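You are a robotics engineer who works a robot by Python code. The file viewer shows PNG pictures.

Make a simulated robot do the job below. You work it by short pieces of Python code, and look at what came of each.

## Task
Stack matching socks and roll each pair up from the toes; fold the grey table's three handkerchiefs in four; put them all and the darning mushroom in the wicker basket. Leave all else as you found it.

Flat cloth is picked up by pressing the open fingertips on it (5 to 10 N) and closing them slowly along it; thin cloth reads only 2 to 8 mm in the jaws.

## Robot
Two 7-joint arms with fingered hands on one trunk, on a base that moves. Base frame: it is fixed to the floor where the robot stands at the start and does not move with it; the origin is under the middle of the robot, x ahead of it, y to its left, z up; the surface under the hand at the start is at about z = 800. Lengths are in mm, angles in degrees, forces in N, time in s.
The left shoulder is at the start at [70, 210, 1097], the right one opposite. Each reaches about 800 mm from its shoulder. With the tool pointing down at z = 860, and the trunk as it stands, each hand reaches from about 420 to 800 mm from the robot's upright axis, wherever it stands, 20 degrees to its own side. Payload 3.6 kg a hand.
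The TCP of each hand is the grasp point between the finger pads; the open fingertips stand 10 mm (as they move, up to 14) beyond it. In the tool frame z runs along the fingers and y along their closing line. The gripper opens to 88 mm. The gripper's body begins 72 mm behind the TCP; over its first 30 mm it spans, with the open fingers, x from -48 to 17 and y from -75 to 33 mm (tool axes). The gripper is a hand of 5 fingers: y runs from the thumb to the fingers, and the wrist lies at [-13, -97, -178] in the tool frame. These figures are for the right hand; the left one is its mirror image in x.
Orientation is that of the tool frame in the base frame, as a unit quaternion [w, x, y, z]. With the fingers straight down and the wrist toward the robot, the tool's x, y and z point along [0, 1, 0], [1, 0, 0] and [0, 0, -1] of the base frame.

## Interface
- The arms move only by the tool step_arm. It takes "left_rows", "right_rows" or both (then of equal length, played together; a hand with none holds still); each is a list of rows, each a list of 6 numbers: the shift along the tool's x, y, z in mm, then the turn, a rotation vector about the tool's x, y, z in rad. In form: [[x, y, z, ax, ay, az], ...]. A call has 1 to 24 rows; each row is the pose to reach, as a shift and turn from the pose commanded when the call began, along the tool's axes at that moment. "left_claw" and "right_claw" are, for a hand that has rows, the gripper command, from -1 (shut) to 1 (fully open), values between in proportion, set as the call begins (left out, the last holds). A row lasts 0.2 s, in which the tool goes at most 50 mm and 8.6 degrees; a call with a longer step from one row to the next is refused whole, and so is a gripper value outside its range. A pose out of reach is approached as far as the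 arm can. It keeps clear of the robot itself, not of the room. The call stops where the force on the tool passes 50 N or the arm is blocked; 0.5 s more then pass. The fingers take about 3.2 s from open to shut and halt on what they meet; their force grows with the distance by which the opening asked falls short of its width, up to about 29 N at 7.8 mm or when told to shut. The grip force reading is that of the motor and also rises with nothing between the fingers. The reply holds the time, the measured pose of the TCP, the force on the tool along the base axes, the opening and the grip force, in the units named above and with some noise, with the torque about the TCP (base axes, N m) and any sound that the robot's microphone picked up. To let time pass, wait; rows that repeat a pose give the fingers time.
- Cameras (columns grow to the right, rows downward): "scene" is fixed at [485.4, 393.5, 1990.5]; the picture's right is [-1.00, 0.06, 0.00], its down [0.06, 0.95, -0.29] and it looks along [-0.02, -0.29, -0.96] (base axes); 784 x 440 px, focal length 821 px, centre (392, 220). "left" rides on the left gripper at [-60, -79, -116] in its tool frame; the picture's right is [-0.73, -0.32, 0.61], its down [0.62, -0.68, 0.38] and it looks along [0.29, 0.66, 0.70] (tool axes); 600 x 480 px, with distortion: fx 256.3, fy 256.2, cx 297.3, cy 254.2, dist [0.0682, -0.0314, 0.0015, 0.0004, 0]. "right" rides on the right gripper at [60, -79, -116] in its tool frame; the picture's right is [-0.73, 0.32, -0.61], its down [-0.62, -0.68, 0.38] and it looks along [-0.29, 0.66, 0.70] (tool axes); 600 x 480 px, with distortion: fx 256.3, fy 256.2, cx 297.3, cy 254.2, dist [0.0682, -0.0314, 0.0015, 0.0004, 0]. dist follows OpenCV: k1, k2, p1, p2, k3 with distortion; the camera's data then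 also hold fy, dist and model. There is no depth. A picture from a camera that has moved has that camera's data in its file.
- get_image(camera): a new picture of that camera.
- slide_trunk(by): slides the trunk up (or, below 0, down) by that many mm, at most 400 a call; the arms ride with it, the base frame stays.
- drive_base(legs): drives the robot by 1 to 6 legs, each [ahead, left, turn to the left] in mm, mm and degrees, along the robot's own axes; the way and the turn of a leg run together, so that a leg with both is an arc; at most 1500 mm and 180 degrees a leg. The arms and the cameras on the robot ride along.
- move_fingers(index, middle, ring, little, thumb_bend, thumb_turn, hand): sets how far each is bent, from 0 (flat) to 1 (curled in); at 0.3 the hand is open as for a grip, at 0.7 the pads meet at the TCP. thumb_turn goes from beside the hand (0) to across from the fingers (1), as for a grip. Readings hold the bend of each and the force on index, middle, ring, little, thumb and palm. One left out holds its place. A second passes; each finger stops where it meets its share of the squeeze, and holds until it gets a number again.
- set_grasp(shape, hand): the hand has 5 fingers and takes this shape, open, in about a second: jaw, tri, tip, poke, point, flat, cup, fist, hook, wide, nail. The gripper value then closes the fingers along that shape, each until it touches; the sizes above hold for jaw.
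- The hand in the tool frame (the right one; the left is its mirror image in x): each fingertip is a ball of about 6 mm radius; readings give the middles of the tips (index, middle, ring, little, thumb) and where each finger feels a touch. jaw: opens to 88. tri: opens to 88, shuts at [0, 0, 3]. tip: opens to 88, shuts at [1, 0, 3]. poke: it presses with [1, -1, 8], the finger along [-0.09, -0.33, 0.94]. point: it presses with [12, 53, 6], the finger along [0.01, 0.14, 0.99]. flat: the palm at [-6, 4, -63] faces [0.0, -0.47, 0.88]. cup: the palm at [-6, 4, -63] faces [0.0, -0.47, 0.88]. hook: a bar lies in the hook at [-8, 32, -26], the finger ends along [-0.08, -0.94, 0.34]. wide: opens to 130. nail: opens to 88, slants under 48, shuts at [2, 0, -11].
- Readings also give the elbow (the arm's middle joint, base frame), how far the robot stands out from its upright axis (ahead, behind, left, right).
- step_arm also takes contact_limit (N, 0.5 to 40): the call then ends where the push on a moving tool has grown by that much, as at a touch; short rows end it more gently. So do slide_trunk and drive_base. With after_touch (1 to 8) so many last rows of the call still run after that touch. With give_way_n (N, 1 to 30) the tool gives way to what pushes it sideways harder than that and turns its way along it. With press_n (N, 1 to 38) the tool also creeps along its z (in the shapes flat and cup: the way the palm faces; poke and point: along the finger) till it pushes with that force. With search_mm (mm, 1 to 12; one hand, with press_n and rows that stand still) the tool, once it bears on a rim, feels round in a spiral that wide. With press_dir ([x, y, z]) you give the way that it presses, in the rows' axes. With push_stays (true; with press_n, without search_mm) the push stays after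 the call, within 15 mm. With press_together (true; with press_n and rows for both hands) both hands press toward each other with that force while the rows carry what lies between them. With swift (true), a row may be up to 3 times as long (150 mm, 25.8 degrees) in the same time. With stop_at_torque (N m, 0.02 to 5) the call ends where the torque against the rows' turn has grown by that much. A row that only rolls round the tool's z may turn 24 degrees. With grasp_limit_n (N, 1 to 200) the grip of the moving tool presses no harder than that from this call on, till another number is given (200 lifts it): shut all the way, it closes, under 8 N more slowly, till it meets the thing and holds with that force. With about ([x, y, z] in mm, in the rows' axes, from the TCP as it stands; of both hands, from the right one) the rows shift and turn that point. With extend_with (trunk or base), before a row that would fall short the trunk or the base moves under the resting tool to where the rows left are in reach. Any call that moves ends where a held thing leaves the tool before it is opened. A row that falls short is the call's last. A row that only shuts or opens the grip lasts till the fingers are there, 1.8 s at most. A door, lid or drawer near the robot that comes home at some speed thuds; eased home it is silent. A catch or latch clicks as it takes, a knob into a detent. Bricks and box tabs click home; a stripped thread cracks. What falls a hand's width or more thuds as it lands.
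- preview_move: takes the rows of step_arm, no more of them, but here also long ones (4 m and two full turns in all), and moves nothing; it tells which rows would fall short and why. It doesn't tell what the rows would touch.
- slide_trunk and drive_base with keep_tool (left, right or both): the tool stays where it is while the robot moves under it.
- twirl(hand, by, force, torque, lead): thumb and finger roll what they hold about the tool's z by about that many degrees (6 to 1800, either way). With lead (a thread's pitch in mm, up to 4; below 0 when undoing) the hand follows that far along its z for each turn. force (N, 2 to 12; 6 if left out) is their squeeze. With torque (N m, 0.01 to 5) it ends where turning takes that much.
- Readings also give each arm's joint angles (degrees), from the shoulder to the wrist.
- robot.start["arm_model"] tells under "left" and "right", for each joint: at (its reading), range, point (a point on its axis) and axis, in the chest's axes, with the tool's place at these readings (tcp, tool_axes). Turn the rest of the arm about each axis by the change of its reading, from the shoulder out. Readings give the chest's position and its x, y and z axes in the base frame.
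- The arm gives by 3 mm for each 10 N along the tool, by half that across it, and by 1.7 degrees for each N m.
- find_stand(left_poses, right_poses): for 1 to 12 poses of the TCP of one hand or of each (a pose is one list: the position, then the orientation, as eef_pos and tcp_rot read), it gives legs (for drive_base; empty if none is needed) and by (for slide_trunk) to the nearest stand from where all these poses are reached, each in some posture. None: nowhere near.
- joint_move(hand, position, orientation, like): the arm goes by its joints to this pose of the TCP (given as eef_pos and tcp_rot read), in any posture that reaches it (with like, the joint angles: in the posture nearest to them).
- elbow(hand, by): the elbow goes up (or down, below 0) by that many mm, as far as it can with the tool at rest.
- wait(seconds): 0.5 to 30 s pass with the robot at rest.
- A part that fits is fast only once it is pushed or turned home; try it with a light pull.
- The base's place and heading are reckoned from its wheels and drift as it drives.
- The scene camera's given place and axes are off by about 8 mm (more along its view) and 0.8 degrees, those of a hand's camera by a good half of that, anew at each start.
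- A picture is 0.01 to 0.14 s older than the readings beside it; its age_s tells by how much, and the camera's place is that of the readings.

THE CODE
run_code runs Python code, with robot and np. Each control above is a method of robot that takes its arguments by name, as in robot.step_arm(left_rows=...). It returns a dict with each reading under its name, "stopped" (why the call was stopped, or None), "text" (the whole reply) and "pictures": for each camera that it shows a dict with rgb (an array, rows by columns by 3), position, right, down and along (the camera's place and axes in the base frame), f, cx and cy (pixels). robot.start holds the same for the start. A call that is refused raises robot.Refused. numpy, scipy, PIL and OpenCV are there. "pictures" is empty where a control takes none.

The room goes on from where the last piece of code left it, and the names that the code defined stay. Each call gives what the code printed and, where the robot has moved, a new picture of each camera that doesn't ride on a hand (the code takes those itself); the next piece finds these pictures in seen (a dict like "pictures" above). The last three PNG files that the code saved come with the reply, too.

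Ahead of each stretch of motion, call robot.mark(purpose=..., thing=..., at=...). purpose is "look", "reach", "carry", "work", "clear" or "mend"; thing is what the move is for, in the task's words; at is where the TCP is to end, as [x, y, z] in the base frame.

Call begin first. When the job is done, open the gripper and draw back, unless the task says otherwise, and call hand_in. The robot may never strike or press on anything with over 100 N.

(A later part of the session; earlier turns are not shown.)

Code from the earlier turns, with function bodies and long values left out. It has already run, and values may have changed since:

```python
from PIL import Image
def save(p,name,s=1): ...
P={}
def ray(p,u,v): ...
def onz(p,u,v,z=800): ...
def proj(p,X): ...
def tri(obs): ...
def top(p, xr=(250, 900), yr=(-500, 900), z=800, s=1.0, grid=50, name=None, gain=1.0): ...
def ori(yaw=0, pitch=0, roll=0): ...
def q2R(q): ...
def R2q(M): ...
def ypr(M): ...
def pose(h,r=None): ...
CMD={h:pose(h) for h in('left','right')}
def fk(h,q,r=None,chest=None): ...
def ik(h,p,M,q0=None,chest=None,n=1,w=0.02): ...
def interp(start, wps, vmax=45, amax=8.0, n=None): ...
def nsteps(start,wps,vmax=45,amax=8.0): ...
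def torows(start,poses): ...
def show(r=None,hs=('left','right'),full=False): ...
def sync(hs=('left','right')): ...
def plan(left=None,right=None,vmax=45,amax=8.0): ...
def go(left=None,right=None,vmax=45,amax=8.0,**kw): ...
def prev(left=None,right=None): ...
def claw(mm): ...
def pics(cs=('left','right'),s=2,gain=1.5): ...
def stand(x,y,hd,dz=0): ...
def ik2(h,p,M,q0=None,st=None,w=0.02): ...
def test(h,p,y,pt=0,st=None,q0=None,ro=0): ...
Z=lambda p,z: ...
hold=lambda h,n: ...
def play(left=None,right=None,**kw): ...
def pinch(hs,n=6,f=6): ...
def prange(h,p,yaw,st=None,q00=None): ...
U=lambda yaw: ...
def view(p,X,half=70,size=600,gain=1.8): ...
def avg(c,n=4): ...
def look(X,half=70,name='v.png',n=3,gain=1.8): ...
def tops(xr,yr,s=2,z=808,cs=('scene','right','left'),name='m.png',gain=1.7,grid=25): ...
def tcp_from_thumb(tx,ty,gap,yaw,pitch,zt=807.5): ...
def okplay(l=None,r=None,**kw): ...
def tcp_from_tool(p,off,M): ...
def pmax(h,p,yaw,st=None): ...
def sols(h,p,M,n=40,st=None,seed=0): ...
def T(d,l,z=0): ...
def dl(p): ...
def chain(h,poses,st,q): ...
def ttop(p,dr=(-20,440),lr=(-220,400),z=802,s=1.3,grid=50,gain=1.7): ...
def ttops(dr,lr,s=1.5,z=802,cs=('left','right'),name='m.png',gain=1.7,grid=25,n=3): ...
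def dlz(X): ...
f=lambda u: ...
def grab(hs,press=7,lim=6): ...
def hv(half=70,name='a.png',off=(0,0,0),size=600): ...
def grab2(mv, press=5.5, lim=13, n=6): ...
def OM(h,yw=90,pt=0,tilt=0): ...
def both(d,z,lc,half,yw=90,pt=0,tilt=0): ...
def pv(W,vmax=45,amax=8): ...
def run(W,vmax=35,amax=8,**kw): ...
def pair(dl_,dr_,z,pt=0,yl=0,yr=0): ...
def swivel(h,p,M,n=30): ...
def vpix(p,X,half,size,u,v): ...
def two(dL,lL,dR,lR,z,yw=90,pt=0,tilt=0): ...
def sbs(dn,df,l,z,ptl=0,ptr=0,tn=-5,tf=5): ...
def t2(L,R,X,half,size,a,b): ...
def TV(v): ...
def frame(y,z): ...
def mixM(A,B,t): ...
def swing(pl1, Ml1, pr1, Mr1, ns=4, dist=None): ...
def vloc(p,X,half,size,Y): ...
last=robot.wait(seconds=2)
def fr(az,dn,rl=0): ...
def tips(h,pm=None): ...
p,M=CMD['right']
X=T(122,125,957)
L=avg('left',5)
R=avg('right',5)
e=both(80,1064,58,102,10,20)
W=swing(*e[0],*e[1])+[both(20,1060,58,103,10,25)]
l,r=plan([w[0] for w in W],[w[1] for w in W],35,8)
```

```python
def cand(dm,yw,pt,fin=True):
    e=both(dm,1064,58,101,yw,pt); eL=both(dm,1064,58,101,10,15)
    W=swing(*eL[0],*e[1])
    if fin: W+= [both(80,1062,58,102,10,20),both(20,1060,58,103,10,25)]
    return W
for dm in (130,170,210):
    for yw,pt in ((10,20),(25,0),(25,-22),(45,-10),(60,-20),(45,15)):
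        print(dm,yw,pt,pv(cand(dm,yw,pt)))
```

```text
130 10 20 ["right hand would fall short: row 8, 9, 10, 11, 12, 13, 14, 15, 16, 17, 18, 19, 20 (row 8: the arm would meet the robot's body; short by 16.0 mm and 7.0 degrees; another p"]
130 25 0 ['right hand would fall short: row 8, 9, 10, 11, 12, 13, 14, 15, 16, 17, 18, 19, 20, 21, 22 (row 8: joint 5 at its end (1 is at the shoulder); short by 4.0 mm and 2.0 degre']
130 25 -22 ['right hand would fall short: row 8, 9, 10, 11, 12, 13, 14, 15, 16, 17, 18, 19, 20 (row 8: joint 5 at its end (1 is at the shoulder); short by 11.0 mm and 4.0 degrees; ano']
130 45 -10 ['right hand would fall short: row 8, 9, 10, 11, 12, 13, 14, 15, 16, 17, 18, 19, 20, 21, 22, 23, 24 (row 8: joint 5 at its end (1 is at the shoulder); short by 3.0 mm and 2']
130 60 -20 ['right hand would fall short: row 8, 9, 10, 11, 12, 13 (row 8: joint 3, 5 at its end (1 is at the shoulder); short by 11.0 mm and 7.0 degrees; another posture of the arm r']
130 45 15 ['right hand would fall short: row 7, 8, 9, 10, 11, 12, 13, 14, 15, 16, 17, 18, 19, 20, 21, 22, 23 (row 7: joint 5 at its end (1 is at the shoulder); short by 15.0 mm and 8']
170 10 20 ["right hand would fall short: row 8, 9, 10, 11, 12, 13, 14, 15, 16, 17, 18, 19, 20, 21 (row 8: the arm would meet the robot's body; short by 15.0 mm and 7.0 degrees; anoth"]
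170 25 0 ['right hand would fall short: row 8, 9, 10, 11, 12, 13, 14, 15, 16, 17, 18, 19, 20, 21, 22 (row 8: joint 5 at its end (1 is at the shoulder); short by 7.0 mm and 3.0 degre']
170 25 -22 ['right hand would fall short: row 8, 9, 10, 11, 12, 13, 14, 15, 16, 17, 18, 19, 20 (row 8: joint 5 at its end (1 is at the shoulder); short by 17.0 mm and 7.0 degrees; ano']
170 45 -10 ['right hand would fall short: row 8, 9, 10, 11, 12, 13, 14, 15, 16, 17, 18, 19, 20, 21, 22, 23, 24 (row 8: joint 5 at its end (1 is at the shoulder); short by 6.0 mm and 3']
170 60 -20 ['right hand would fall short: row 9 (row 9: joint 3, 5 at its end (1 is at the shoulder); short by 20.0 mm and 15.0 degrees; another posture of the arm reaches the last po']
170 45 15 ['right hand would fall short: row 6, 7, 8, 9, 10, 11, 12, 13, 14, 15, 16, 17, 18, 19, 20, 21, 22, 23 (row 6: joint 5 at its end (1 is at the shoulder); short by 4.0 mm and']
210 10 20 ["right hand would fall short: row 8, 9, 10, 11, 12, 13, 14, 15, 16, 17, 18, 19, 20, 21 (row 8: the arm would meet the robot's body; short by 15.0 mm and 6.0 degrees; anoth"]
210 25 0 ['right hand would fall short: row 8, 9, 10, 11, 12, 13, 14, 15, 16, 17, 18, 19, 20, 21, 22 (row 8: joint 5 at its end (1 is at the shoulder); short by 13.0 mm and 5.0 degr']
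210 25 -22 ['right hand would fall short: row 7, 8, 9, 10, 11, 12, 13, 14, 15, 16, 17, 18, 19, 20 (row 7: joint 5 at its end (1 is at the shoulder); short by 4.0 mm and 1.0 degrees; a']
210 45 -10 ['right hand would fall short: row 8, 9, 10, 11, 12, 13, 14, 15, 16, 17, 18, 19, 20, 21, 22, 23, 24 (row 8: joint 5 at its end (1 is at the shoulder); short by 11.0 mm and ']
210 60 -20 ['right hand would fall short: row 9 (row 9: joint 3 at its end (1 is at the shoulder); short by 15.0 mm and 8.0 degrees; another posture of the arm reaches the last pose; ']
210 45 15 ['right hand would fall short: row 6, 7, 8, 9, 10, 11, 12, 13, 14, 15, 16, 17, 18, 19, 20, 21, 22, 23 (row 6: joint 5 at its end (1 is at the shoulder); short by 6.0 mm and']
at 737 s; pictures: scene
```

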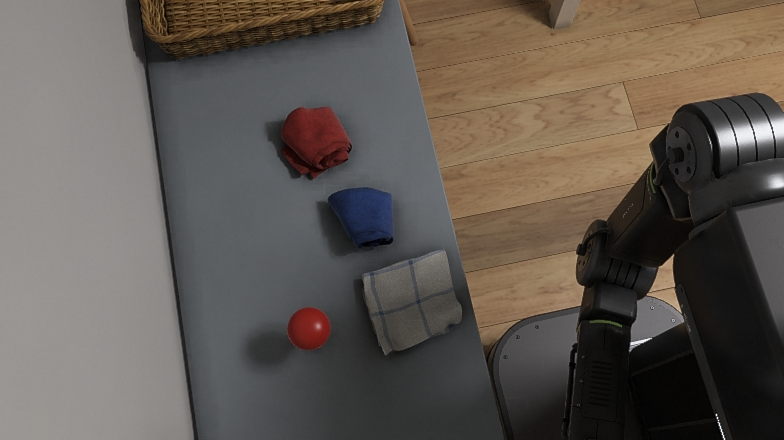

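```python
def cand2(dm,zr,yw,pt,tl=0,lr=-10):
    pr1=T(dm,lr,zr); dz=1125-zr; pl1=T(dm,lr+np.sqrt(200**2-dz**2),1125)
    W=swing(pl1,OM('left',5,5),pr1,OM('right',yw,pt,tl),ns=2)
    W+=[both(dm-40,1070,58,101,(yw+10)/2,(pt+20)/2),both(80,1062,58,102,10,20),both(20,1060,58,103,10,25)]
    return W
for dm in (150,185):
  for zr in (990,1030):
    for yw,pt,tl in ((60,-25,0),(75,-30,0),(90,-38,0),(70,-35,15),(70,-35,-15)):
        W=cand2(dm,zr,yw,pt,tl); l,r=plan([w[0] for w in W],[w[1] for w in W],45,8)
        print(dm,zr,yw,pt,tl,len(l),pv(W))
```

```text
150 990 60 -25 0 26 ['right hand would fall short: row 8, 9, 10, 11, 12, 13 (row 8: joint 3, 5 at its end (1 is at the shoulder); short by 15.0 mm and 5.0 degrees; another posture of the arm r']
150 990 75 -30 0 30 ['right hand would fall short: row 10, 11, 12, 13, 14, 15 (row 10: joint 3, 5 at its end (1 is at the shoulder); short by 19.0 mm and 8.0 degrees; another posture of the ar']
150 990 90 -38 0 32 ['every row is in reach']
150 990 70 -35 15 27 ['right hand would fall short: row 9, 10, 11, 12, 13, 14 (row 9: joint 3, 5 at its end (1 is at the shoulder); short by 11.0 mm and 4.0 degrees; another posture of the arm ']
150 990 70 -35 -15 31 ['right hand would fall short: row 11, 12, 13, 14, 15, 16 (row 11: joint 3, 5 at its end (1 is at the shoulder); short by 19.0 mm and 11.0 degrees; another posture of the a']
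150 1030 60 -25 0 26 ['right hand would fall short: row 8, 9, 10, 11, 12, 13 (row 8: joint 3, 5 at its end (1 is at the shoulder); short by 14.0 mm and 7.0 degrees; another posture of the arm r']
150 1030 75 -30 0 30 ['right hand would fall short: row 10, 11, 12, 13, 14, 15 (row 10: joint 3, 5 at its end (1 is at the shoulder); short by 15.0 mm and 10.0 degrees; another posture of the a']
150 1030 90 -38 0 32 ['every row is in reach']
150 1030 70 -35 15 27 ['right hand would fall short: row 9, 10, 11, 12, 13, 14 (row 9: joint 3, 5 at its end (1 is at the shoulder); short by 10.0 mm and 5.0 degrees; another posture of the arm ']
150 1030 70 -35 -15 31 ['right hand would fall short: row 11, 12, 13, 14, 15, 16 (row 11: joint 3, 5 at its end (1 is at the shoulder); short by 16.0 mm and 12.0 degrees; another posture of the a']
185 990 60 -25 0 26 ['right hand would fall short: row 8, 9, 10, 11, 12, 13 (row 8: joint 3, 5 at its end (1 is at the shoulder); short by 9.0 mm and 3.0 degrees; another posture of the arm re']
185 990 75 -30 0 30 ['right hand would fall short: row 10, 11, 12, 13, 14, 15 (row 10: joint 3, 5 at its end (1 is at the shoulder); short by 12.0 mm and 5.0 degrees; another posture of the ar']
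185 990 90 -38 0 32 ['every row is in reach']
185 990 70 -35 15 27 ['right hand would fall short: row 9, 10, 11, 12, 13, 14 (row 9: joint 3 at its end (1 is at the shoulder); short by 7.0 mm and 3.0 degrees; another posture of the arm reac']
185 990 70 -35 -15 31 ['right hand would fall short: row 11, 12, 13, 14, 15, 16 (row 11: joint 3, 5 at its end (1 is at the shoulder); short by 14.0 mm and 7.0 degrees; another posture of the ar']
185 1030 60 -25 0 26 ['right hand would fall short: row 8, 9, 10, 11, 12, 13 (row 8: joint 3, 5 at its end (1 is at the shoulder); short by 9.0 mm and 4.0 degrees; another posture of the arm re']
185 1030 75 -30 0 30 ['right hand would fall short: row 10, 11, 12, 13, 14, 15 (row 10: joint 3 at its end (1 is at the shoulder); short by 10.0 mm and 6.0 degrees; another posture of the arm r']
185 1030 90 -38 0 32 ['every row is in reach']
185 1030 70 -35 15 27 ['right hand would fall short: row 9, 10, 11, 12, 13, 14 (row 9: joint 3 at its end (1 is at the shoulder); short by 5.0 mm and 3.0 degrees; another posture of the arm reac']
185 1030 70 -35 -15 31 ['right hand would fall short: row 11, 12, 13, 14, 15, 16 (row 11: joint 3, 5 at its end (1 is at the shoulder); short by 12.0 mm and 8.0 degrees; another posture of the ar']
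at 737 s; pictures: scene
```

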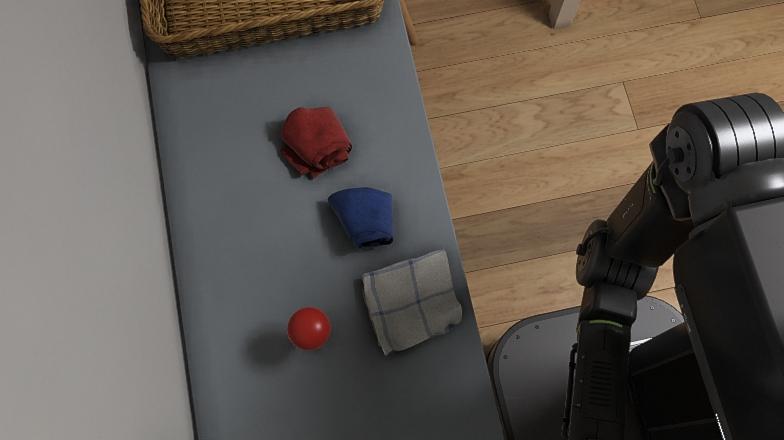

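```python
W=cand2(150,1040,90,-38)
print(pv(W))
robot.mark(purpose='work',thing='yellow handkerchief',at=W[-1][0][0].tolist())
run(W[:2],vmax=40); show()
print(last['right_elbow'])
run(W[2:],vmax=35); show()
pics(s=1.6)
```

```text
['every row is in reach']
t 741.1 stopped None
  left [ 457.6  489.  1123.8] ypr [ 3.6  5.  -0.1] F [0.4, -6.7, -2.7] gap 0.0 gf 9.0 ff [0.0, 0.0, 0.0, 0.0, 0.1, 0.0] q [129, 47, -115, 126, 82, -68, 75]
  right [ 484.6  311.4 1040.8] ypr [ 98.1 -38.    0.1] F [-1.2, 5.4, 1.5] gap 0.0 gf 8.8 ff [0.1, 0.0, 0.0, 0.0, 0.0, 0.0] q [46, 46, -48, 105, 122, -52, -60]
[329.0, -86.0, 1071.0]
t 745.1 stopped None
  left [ 331.9  461.7 1059.5] ypr [-1.4 24.9 -0.1] F [0.9, -5.8, 0.1] gap 0.0 gf 9.2 ff [0.0, 0.0, 0.0, 0.0, 0.1, 0.1] q [128, 46, -118, 140, 95, -69, 78]
  right [ 362.4  260.2 1060.7] ypr [18.3 24.6 -0.3] F [-0.6, 5.5, -0.4] gap 0.0 gf 9.1 ff [0.0, 0.1, 0.1, 0.0, 0.1, 0.0] q [118, 38, -107, 136, 93, -74, 86]
at 746 s; pictures: scene, left.png, right.png
```

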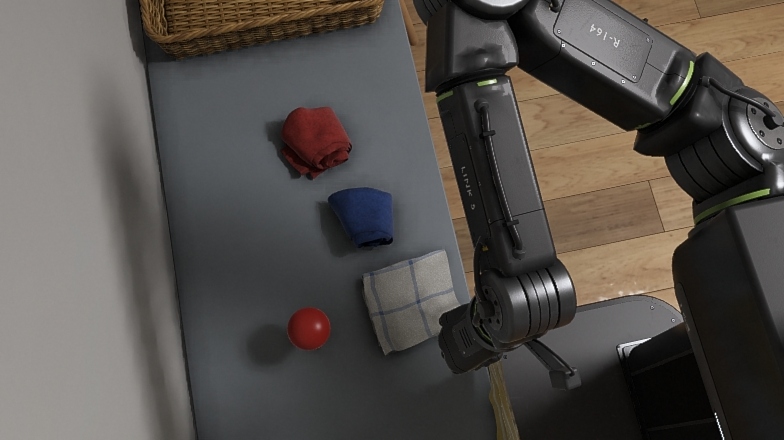

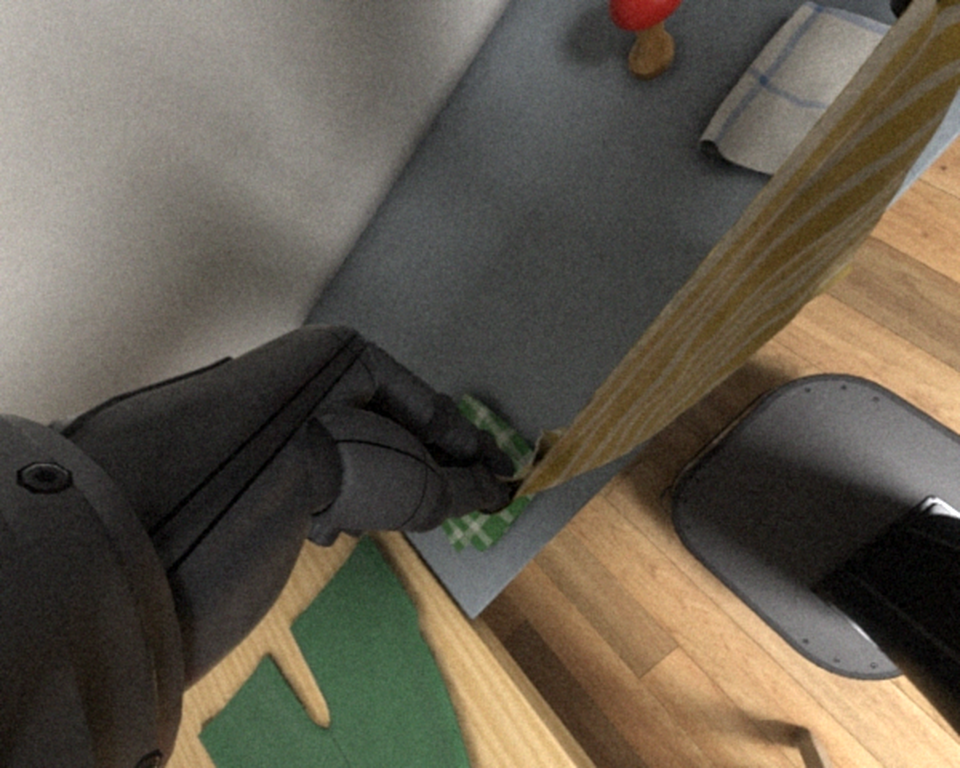

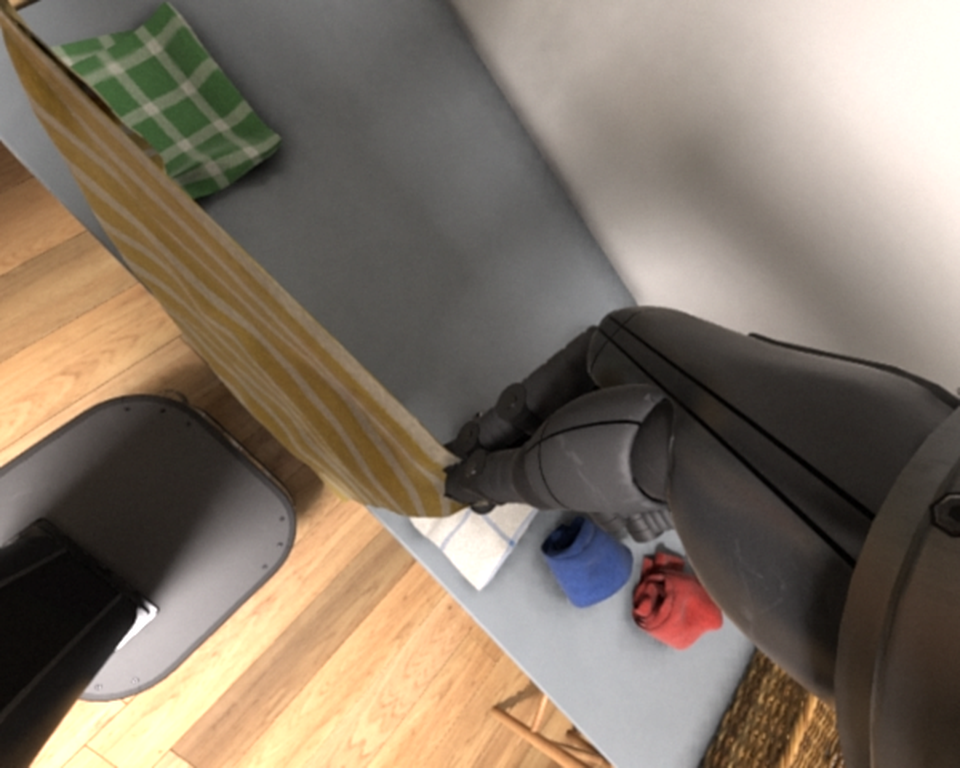

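```python
L=avg('left',5); R=avg('right',5)
X=T(20,58,900)
Image.fromarray(np.hstack([view(L,X,190,780,1.8),view(R,X,190,780,1.4)])).save('v.png')
print(dlz(L['position']),dlz(R['position']))
X2=T(20,150,1040)
Image.fromarray(np.hstack([view(L,X2,50,780,1.8),view(R,X2,70,780,1.4)])).save('m.png')
```

```text
[ -11.6  105.5 1198.7] [ -12.    11.6 1199.7]
at 749 s; pictures: v.png, m.png
```

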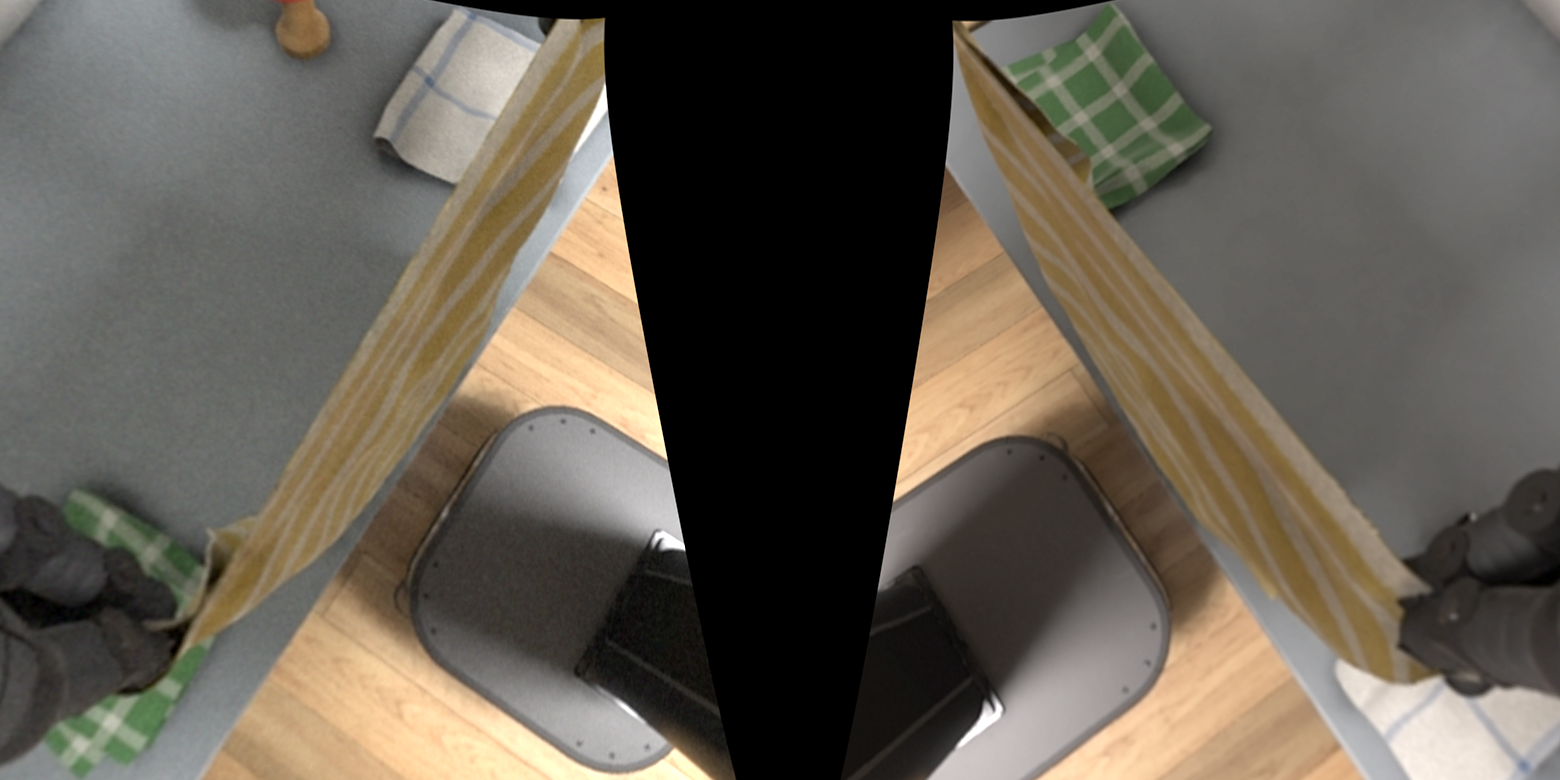

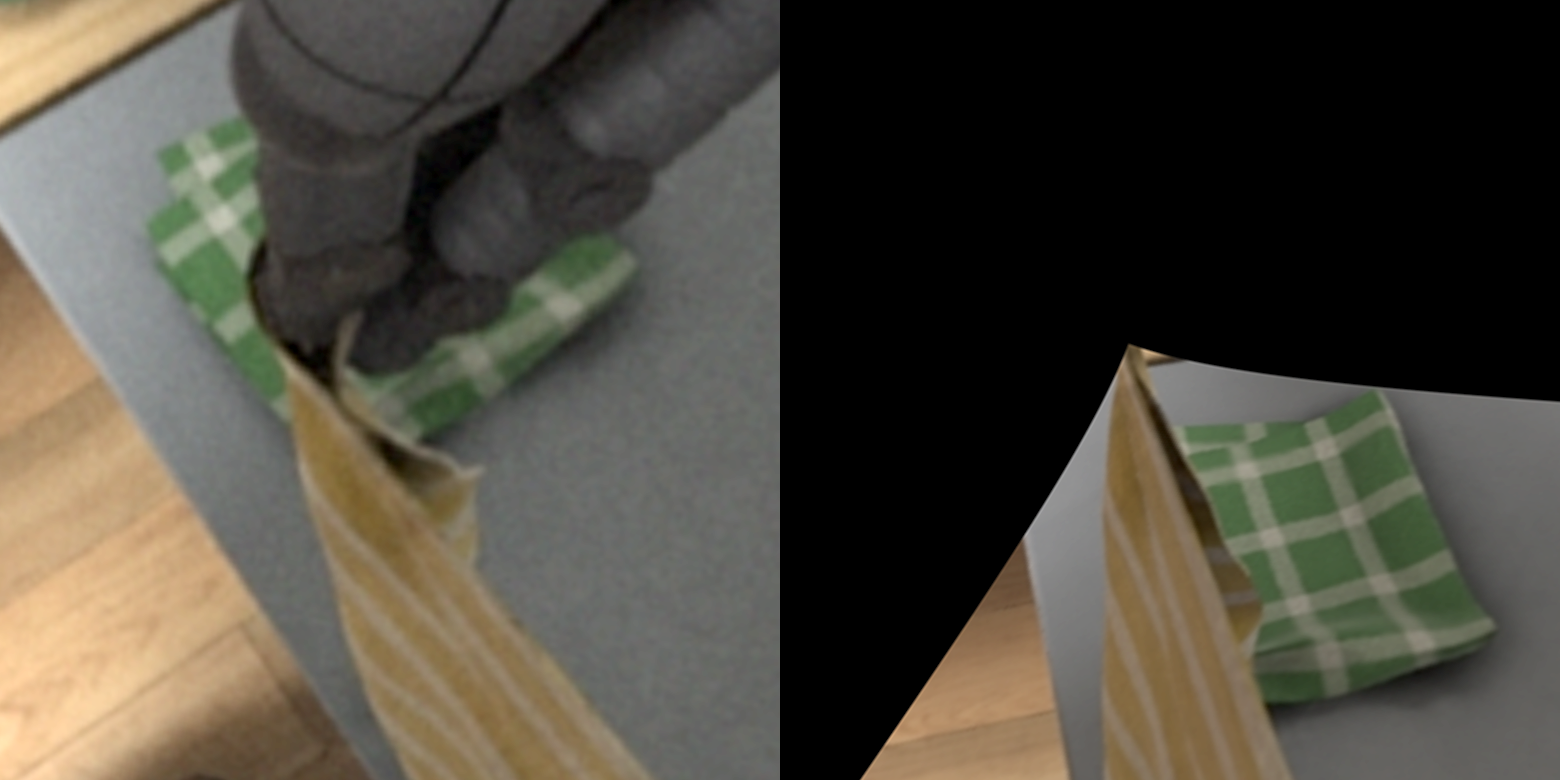

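```python
X2=T(35,150,920)
Image.fromarray(np.hstack([view(L,X2,70,780,1.9),view(R,X2,70,780,1.6)])).save('m.png')
X3=T(20,-45,920)
Image.fromarray(np.hstack([view(L,X3,90,780,1.9),view(R,X3,90,780,1.6)])).save('v.png')
```

```text
at 749 s; pictures: m.png, v.png
```

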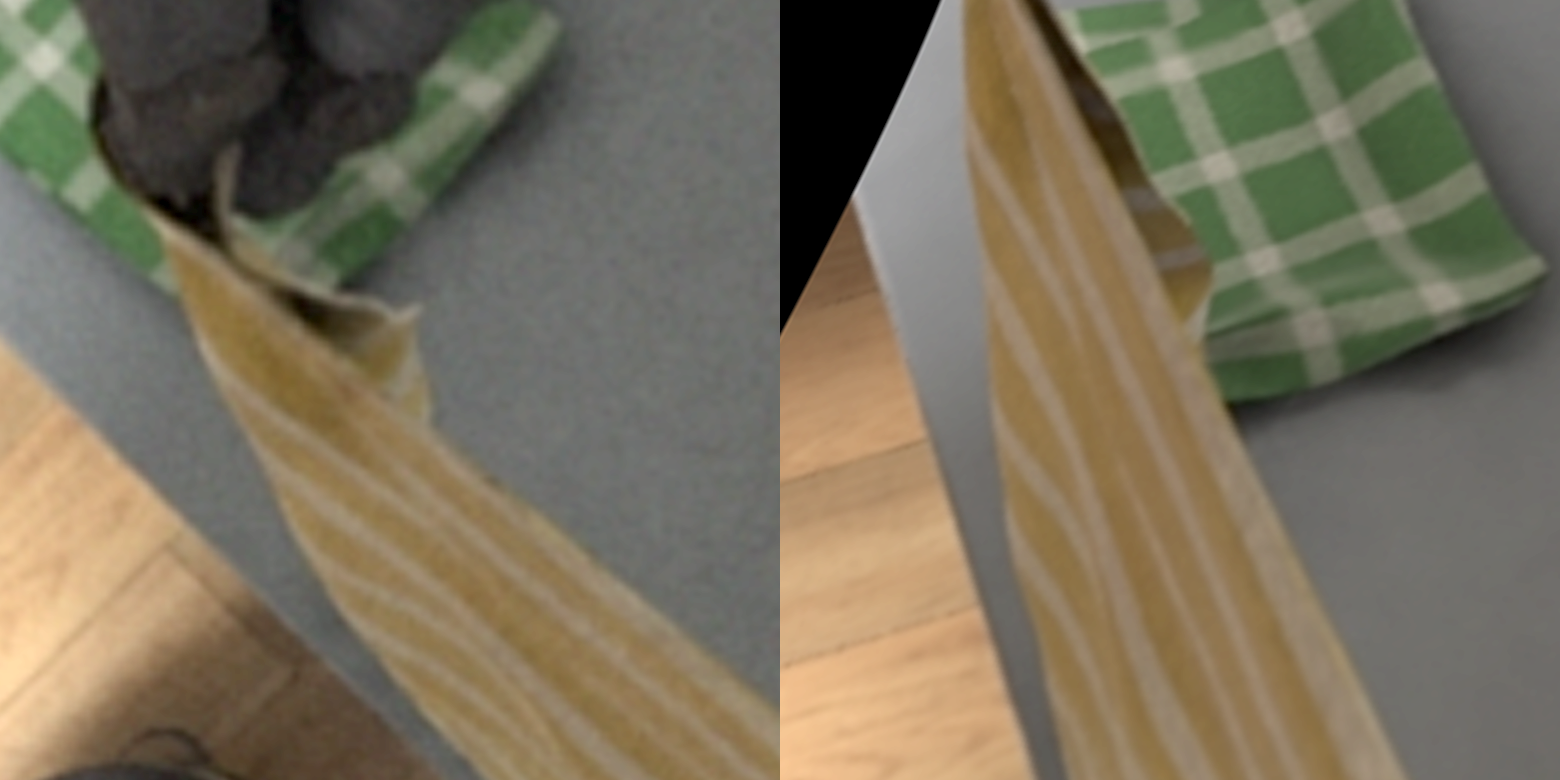

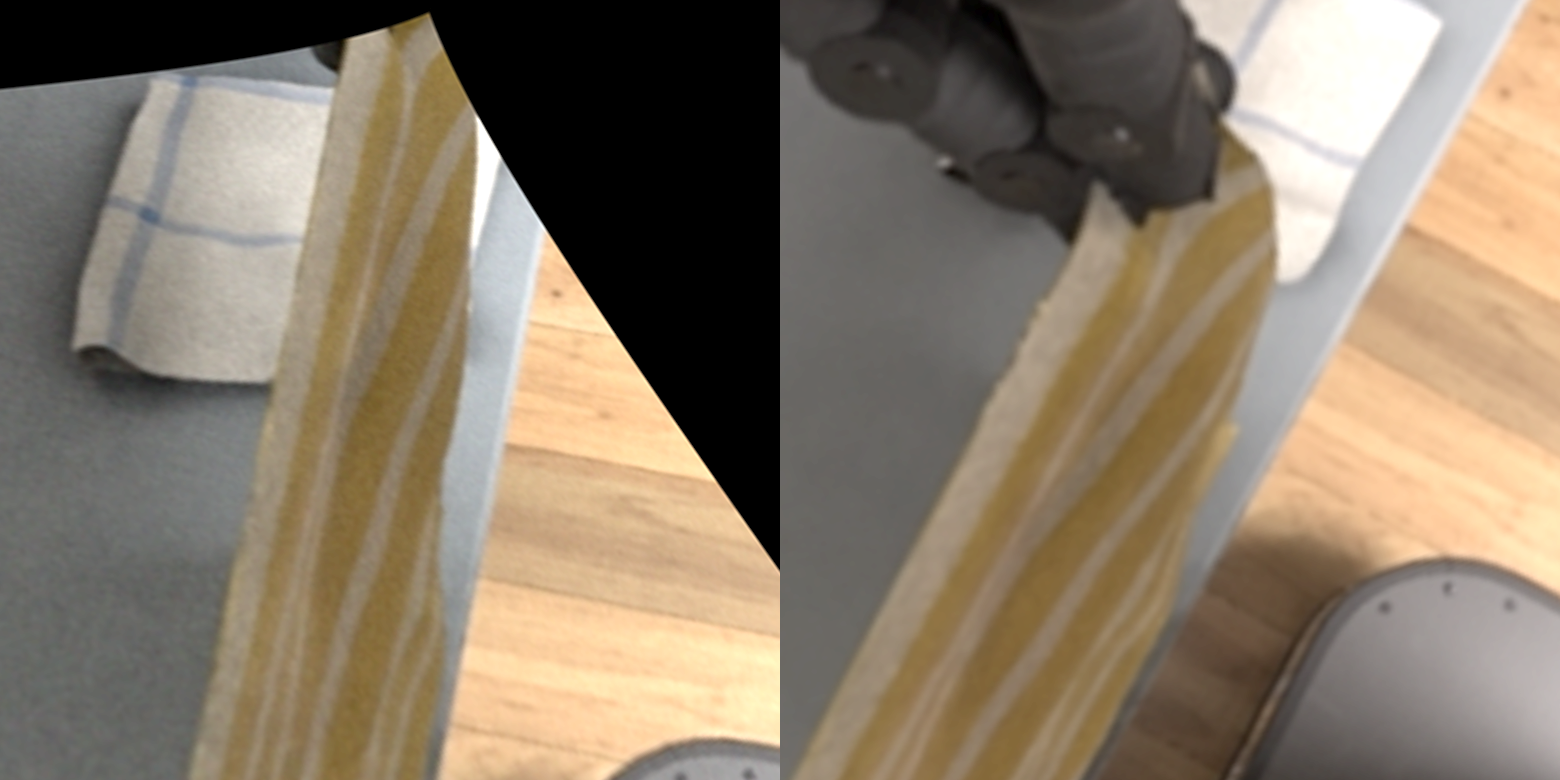

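```python
print(t2(L,R,X2,70,780,(415,310),(432,262)),t2(L,R,X2,70,780,(430,410),(420,335)),t2(L,R,X2,70,780,(380,315),(405,225)))
for yw in (-30,-50,-70,-90):
  for pt,tl in((20,0),(0,0),(0,25),(0,-25)):
    W=[both(40,1042,58,100,10,25),both(88,1000,58,100,10,25),both(172,914,58,100,10,25)]
    W+=[((T(255,158,832),OM('left',yw,pt,tl)),(T(255,-42,832),OM('right',5,30)))]
    print(yw,pt,tl,pv(W))
```

```text
(array([ 41.1, 149.4, 960.4]), [0.9, 0.9]) (array([ 32.6, 136.5, 962.3]), [2.7, 2.7]) (array([ 35.7, 150.5, 971.7]), [2.1, 2.1])
-30 20 0 ['every row is in reach']
-30 0 0 ['every row is in reach']
-30 0 25 ['every row is in reach']
-30 0 -25 ['every row is in reach']
-50 20 0 ['every row is in reach']
-50 0 0 ['every row is in reach']
-50 0 25 ['every row is in reach']
-50 0 -25 ['every row is in reach']
-70 20 0 ['every row is in reach']
-70 0 0 ['every row is in reach']
-70 0 25 ['left hand would fall short: row 16 (row 16: joint 3, 6 at its end (1 is at the shoulder); short by 6.0 mm and 4.0 degrees; no clear posture reaches the last pose from her']
-70 0 -25 ['left hand would fall short: row 18 (row 18: joint 6, 7 at its end (1 is at the shoulder); short by 3.0 mm and 3.0 degrees; the last pose is in reach with the trunk moved ']
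-90 20 0 ['every row is in reach']
-90 0 0 ['left hand would fall short: row 19 (row 19: the arm would meet the other arm; short by 11.0 mm and 9.0 degrees; another posture of the arm reaches the last pose; with ext']
-90 0 25 ['left hand would fall short: row 17, 18, 19 (row 17: joint 3, 6 at its end (1 is at the shoulder); short by 9.0 mm and 7.0 degrees; no clear posture reaches the last pose ']
-90 0 -25 ['left hand would fall short: row 19, 20 (row 19: joint 6, 7 at its end (1 is at the shoulder); short by 5.0 mm and 6.0 degrees; another posture of the arm reaches the last']
at 749 s; pictures: scene
```

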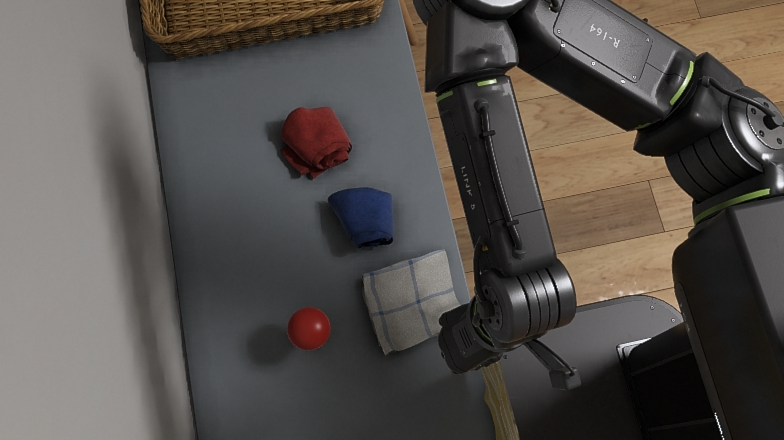

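```python
def side(l,z,yl,yr,ptl=10,ptr=20,dn=38,df=238,tl=0,tr=0):
    return (T(df,l,z),OM('left',-yl,ptl,tl)),(T(dn,l,z),OM('right',-yr,ptr,tr))
for yl,yr in((45,45),(60,30),(35,35),(70,10)):
  for ptl,ptr in((10,25),(20,10)):
    e=side(-50,1055,yl*.5,yr,ptl,ptr+10)
    W=swing(*e[0],*e[1],ns=3)+[side(0,1000,yl*.8,yr,ptl,ptr+5),side(80,914,yl,yr,ptl,ptr),side(160,832,yl,yr,ptl,ptr),side(170,820,yl,yr,ptl,ptr)]
    print('side',yl,yr,ptl,ptr,pv(W))
for yw in (-50,-70,-85):
  for pt,tl in((20,0),(10,15),(0,15),(10,0)):
    f=lambda d,z,k,pr=25:((T(d,158,z),OM('left',10+(yw-10)*k,25+(pt-25)*k,tl*k)),(T(d,-42,z),OM('right',8,pr)))
    W=[f(40,1042,.25),f(88,1000,.6),f(172,914,1),f(255,832,1,30),f(268,820,1,33)]
    print('fwd',yw,pt,tl,pv(W))
```

```text
side 45 45 10 25 ['every row is in reach']
side 45 45 20 10 ['every row is in reach']
side 60 30 10 25 ['every row is in reach']
side 60 30 20 10 ['every row is in reach']
side 35 35 10 25 ['every row is in reach']
side 35 35 20 10 ['every row is in reach']
side 70 10 10 25 ['every row is in reach']
side 70 10 20 10 ['every row is in reach']
fwd -50 20 0 ['every row is in reach']
fwd -50 10 15 ['every row is in reach']
fwd -50 0 15 ['every row is in reach']
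fwd -50 10 0 ['every row is in reach']
fwd -70 20 0 ['every row is in reach']
fwd -70 10 15 ['every row is in reach']
fwd -70 0 15 ['every row is in reach']
fwd -70 10 0 ['every row is in reach']
fwd -85 20 0 ['every row is in reach']
fwd -85 10 15 ['left hand would fall short: row 17 (row 17: joint 3, 6 at its end (1 is at the shoulder); short by 5.0 mm and 0.0 degrees; another posture of the arm reaches the last pos']
fwd -85 0 15 ['left hand would fall short: row 15, 16, 17 (row 15: joint 3, 6 at its end (1 is at the shoulder); short by 11.0 mm and 1.0 degrees; no clear posture reaches the last pose']
fwd -85 10 0 ['every row is in reach']
at 749 s; pictures: scene
```

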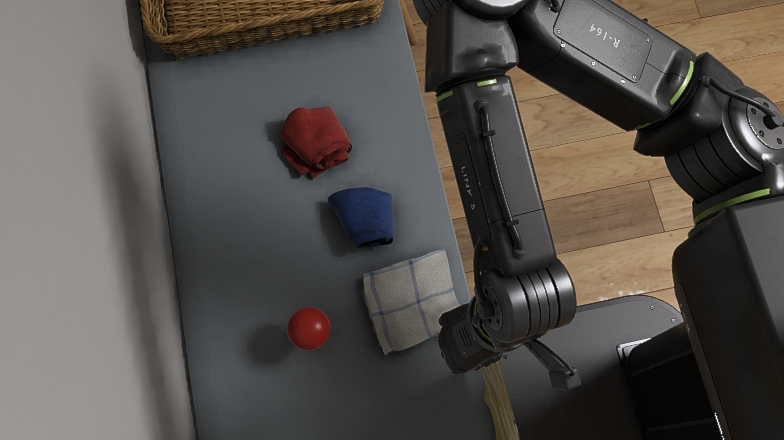

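```python
def sideW(yl0,yr0,yl,yr,ptl,ptr,ptr0=15):
    e=side(-68,1060,yl0,yr0,15,ptr0,40,242)
    W0=swing(*e[0],*e[1],ns=3,dist=4)
    ks=[(-50,1042,.1),(-3,1000,.4),(80,914,.9),(162,832,1),(171,820,1)]
    W1=[side(l,z,yl0+(yl-yl0)*k,yr0+(yr-yr0)*k,15+(ptl-15)*k,ptr0+(ptr-ptr0)*k,40,245) for l,z,k in ks]
    return W0,W1
for a in [(45,45,60,50,25,0),(35,50,60,50,25,0),(45,55,65,55,25,-10),(35,45,60,45,25,0),(30,45,60,45,25,5),(45,60,60,60,25,0)]:
    W0,W1=sideW(*a); print(a,pv(W0),pv(W0+W1))
```

```text
(45, 45, 60, 50, 25, 0) ['every row is in reach'] ['right hand would fall short: row 17, 18, 19 (row 17: joint 2, 6 at its end (1 is at the shoulder); short by 30.0 mm and 1.0 degrees; no clear posture reaches the last pos']
(35, 50, 60, 50, 25, 0) ['every row is in reach'] ['right hand would fall short: row 17, 18, 19 (row 17: joint 2, 6 at its end (1 is at the shoulder); short by 30.0 mm and 1.0 degrees; no clear posture reaches the last pos']
(45, 55, 65, 55, 25, -10) ['every row is in reach'] ["right hand would fall short: row 15, 16, 17, 18, 19 (row 15: the arm would meet the robot's body; short by 34.0 mm and 4.0 degrees; no clear posture reaches the last pose"]
(35, 45, 60, 45, 25, 0) ['every row is in reach'] ['right hand would fall short: row 17, 18, 19 (row 17: joint 2, 6 at its end (1 is at the shoulder); short by 25.0 mm and 1.0 degrees; no clear posture reaches the last pos']
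(30, 45, 60, 45, 25, 5) ['every row is in reach'] ['right hand would fall short: row 18, 19 (row 18: joint 2, 6 at its end (1 is at the shoulder); short by 25.0 mm and 0.0 degrees; no clear posture reaches the last pose fr']
(45, 60, 60, 60, 25, 0) ['every row is in reach'] ["right hand would fall short: row 15, 16, 17, 18, 19 (row 15: the arm would meet the robot's body; short by 10.0 mm and 1.0 degrees; no clear posture reaches the last pose"]
at 749 s; pictures: scene
```

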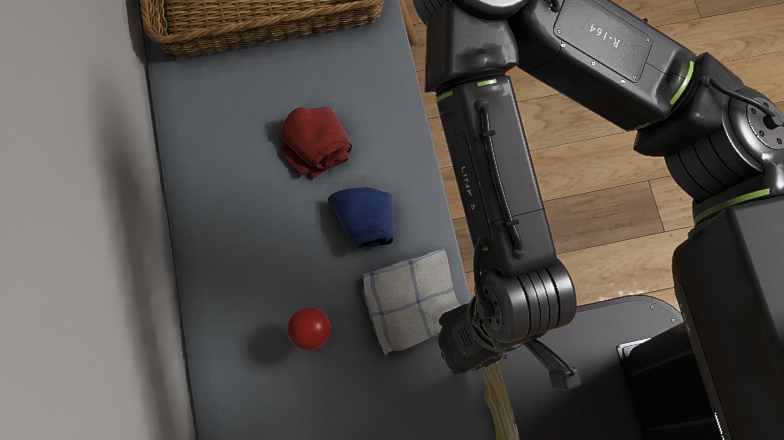

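```python
for a in [(45,45,60,45,25,10),(45,45,60,50,25,12),(45,50,60,50,25,20),(45,45,65,35,25,5),(45,45,65,40,25,8),(45,45,60,55,25,15)]:
    W0,W1=sideW(*a); print(a,pv(W0+W1))
```

```text
(45, 45, 60, 45, 25, 10) ['every row is in reach']
(45, 45, 60, 50, 25, 12) ['every row is in reach']
(45, 50, 60, 50, 25, 20) ['every row is in reach']
(45, 45, 65, 35, 25, 5) ['right hand would fall short: row 18, 19 (row 18: joint 2, 6 at its end (1 is at the shoulder); short by 6.0 mm and 0.0 degrees; no clear posture reaches the last pose fro']
(45, 45, 65, 40, 25, 8) ['every row is in reach']
(45, 45, 60, 55, 25, 15) ['every row is in reach']
at 749 s; pictures: scene
```

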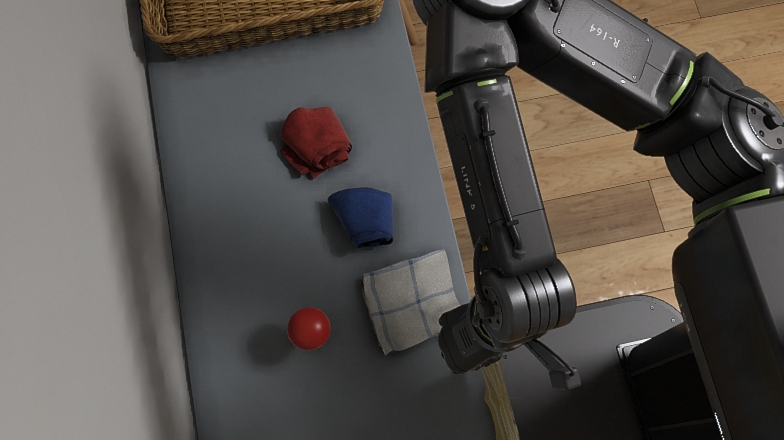

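```python
W0,W1=sideW(45,45,60,50,25,13)
robot.mark(purpose='work',thing='yellow handkerchief',at=W1[-1][0][0].tolist())
run(W0,vmax=28); show()
print(np.linalg.norm(pose('left')[0]-pose('right')[0]))
pics(s=1.6)
```

```text
t 752.9 stopped None
  left [ 583.3  266.7 1058.4] ypr [53.1 15.1  0.4] F [-0.2, 0.7, -0.4] gap 0.0 gf 8.3 ff [0.0, 0.0, 0.0, 0.0, 0.0, 0.1] q [114, -15, -122, 57, 110, -81, 109]
  right [ 382.4  239.5 1059.1] ypr [-36.8  15.4  -0.4] F [0.3, -0.5, -0.4] gap 0.0 gf 9.1 ff [0.0, 0.1, 0.0, 0.0, 0.1, 0.0] q [140, 24, -128, 137, 101, -69, 142]
202.73416091029154
at 754 s; pictures: scene, left.png, right.png
```

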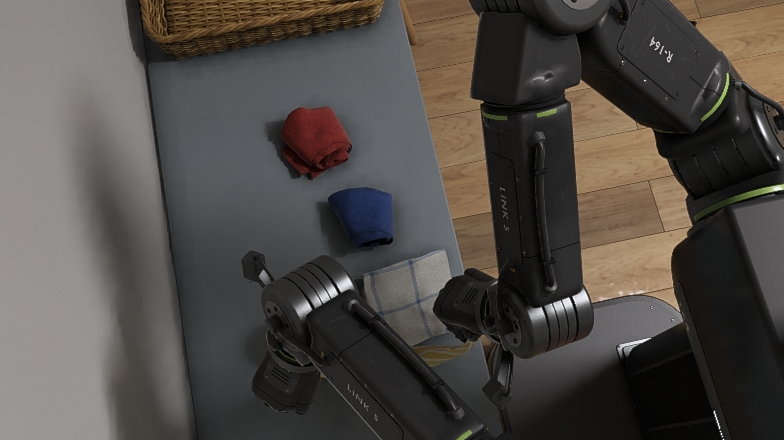

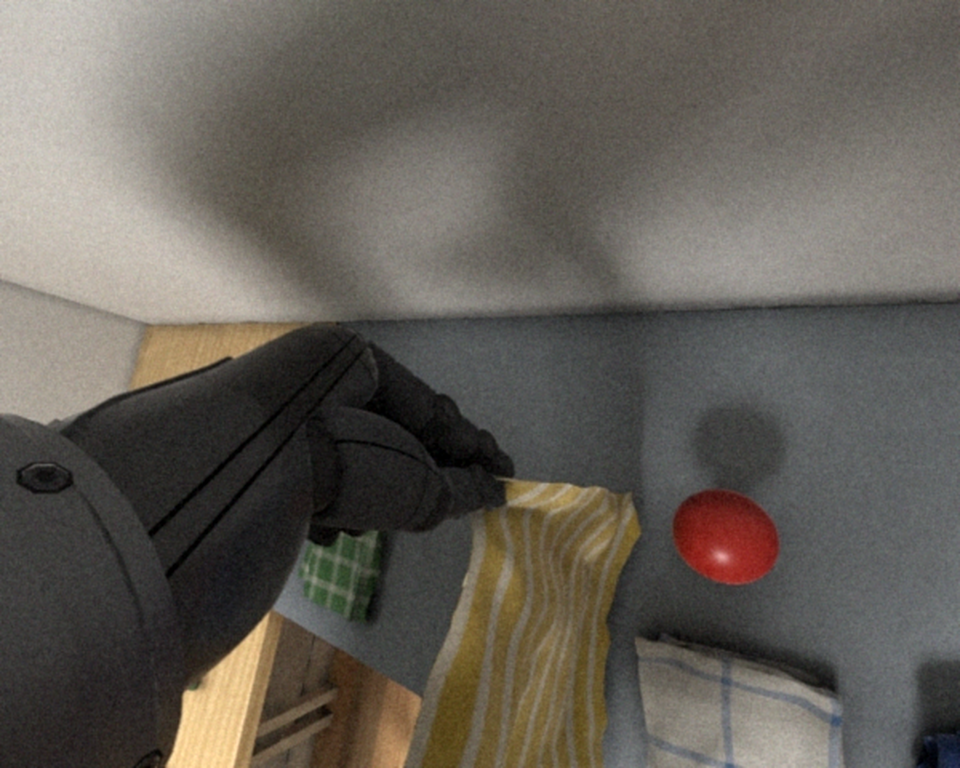

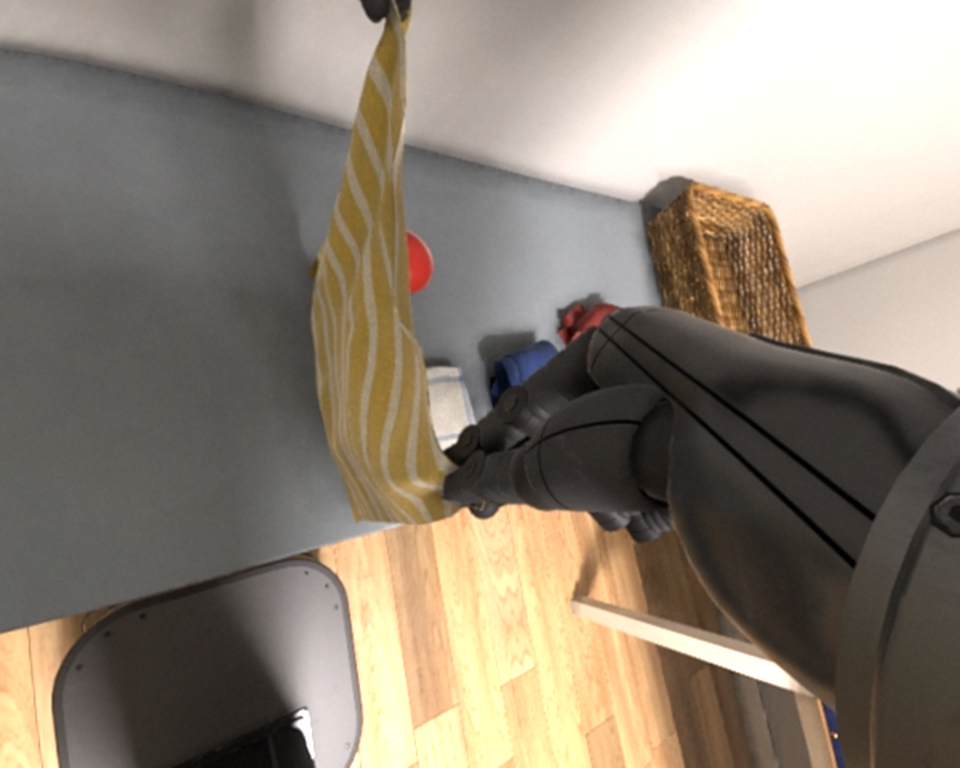

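```python
L=avg('left',3);R=avg('right',3)
Q,e=tri([(L,632/1.6,495/1.6),(R,312/1.6,268/1.6)]); print(dlz(Q),e, dlz(onz(R,355/1.6,520/1.6,825)))
ks=[(-52,1042,.1,248),(-5,1000,.4,250),(79,914,.9,251),(161,832,1,251),(171,820,1,251)]
W1=[side(l,z,45+15*k,45+5*k,15+10*k,15-2*k,41,df) for l,z,k,df in ks]
run(W1,vmax=28); show()
pics(s=1.6)
Image.fromarray(np.hstack([ttop(P[c],(-20,300),(-120,240),803,2.1,25,1.6) for c in('left','right')])).save('m.png')
```

```text
[241.1 -78.3 819. ] [0.8, 0.8] [ 10.7 -82.6 825. ]
t 763.2 stopped None
  left [558.5 505.9 820.4] ypr [68.5 24.9 -0.1] F [-0.2, 0.7, -0.9] gap 0.0 gf 8.8 ff [0.0, 0.0, 0.0, 0.0, 0.0, 0.1] q [88, 21, -125, 73, 86, -60, 118]
  right [350.  476.5 820.9] ypr [-41.2  13.1   0.1] F [0.6, -0.3, -0.2] gap 0.0 gf 9.2 ff [0.0, 0.1, 0.0, 0.0, 0.0, 0.0] q [84, -21, -123, 83, 78, -81, 160]
at 764 s; pictures: scene, left.png, right.png, m.png
```

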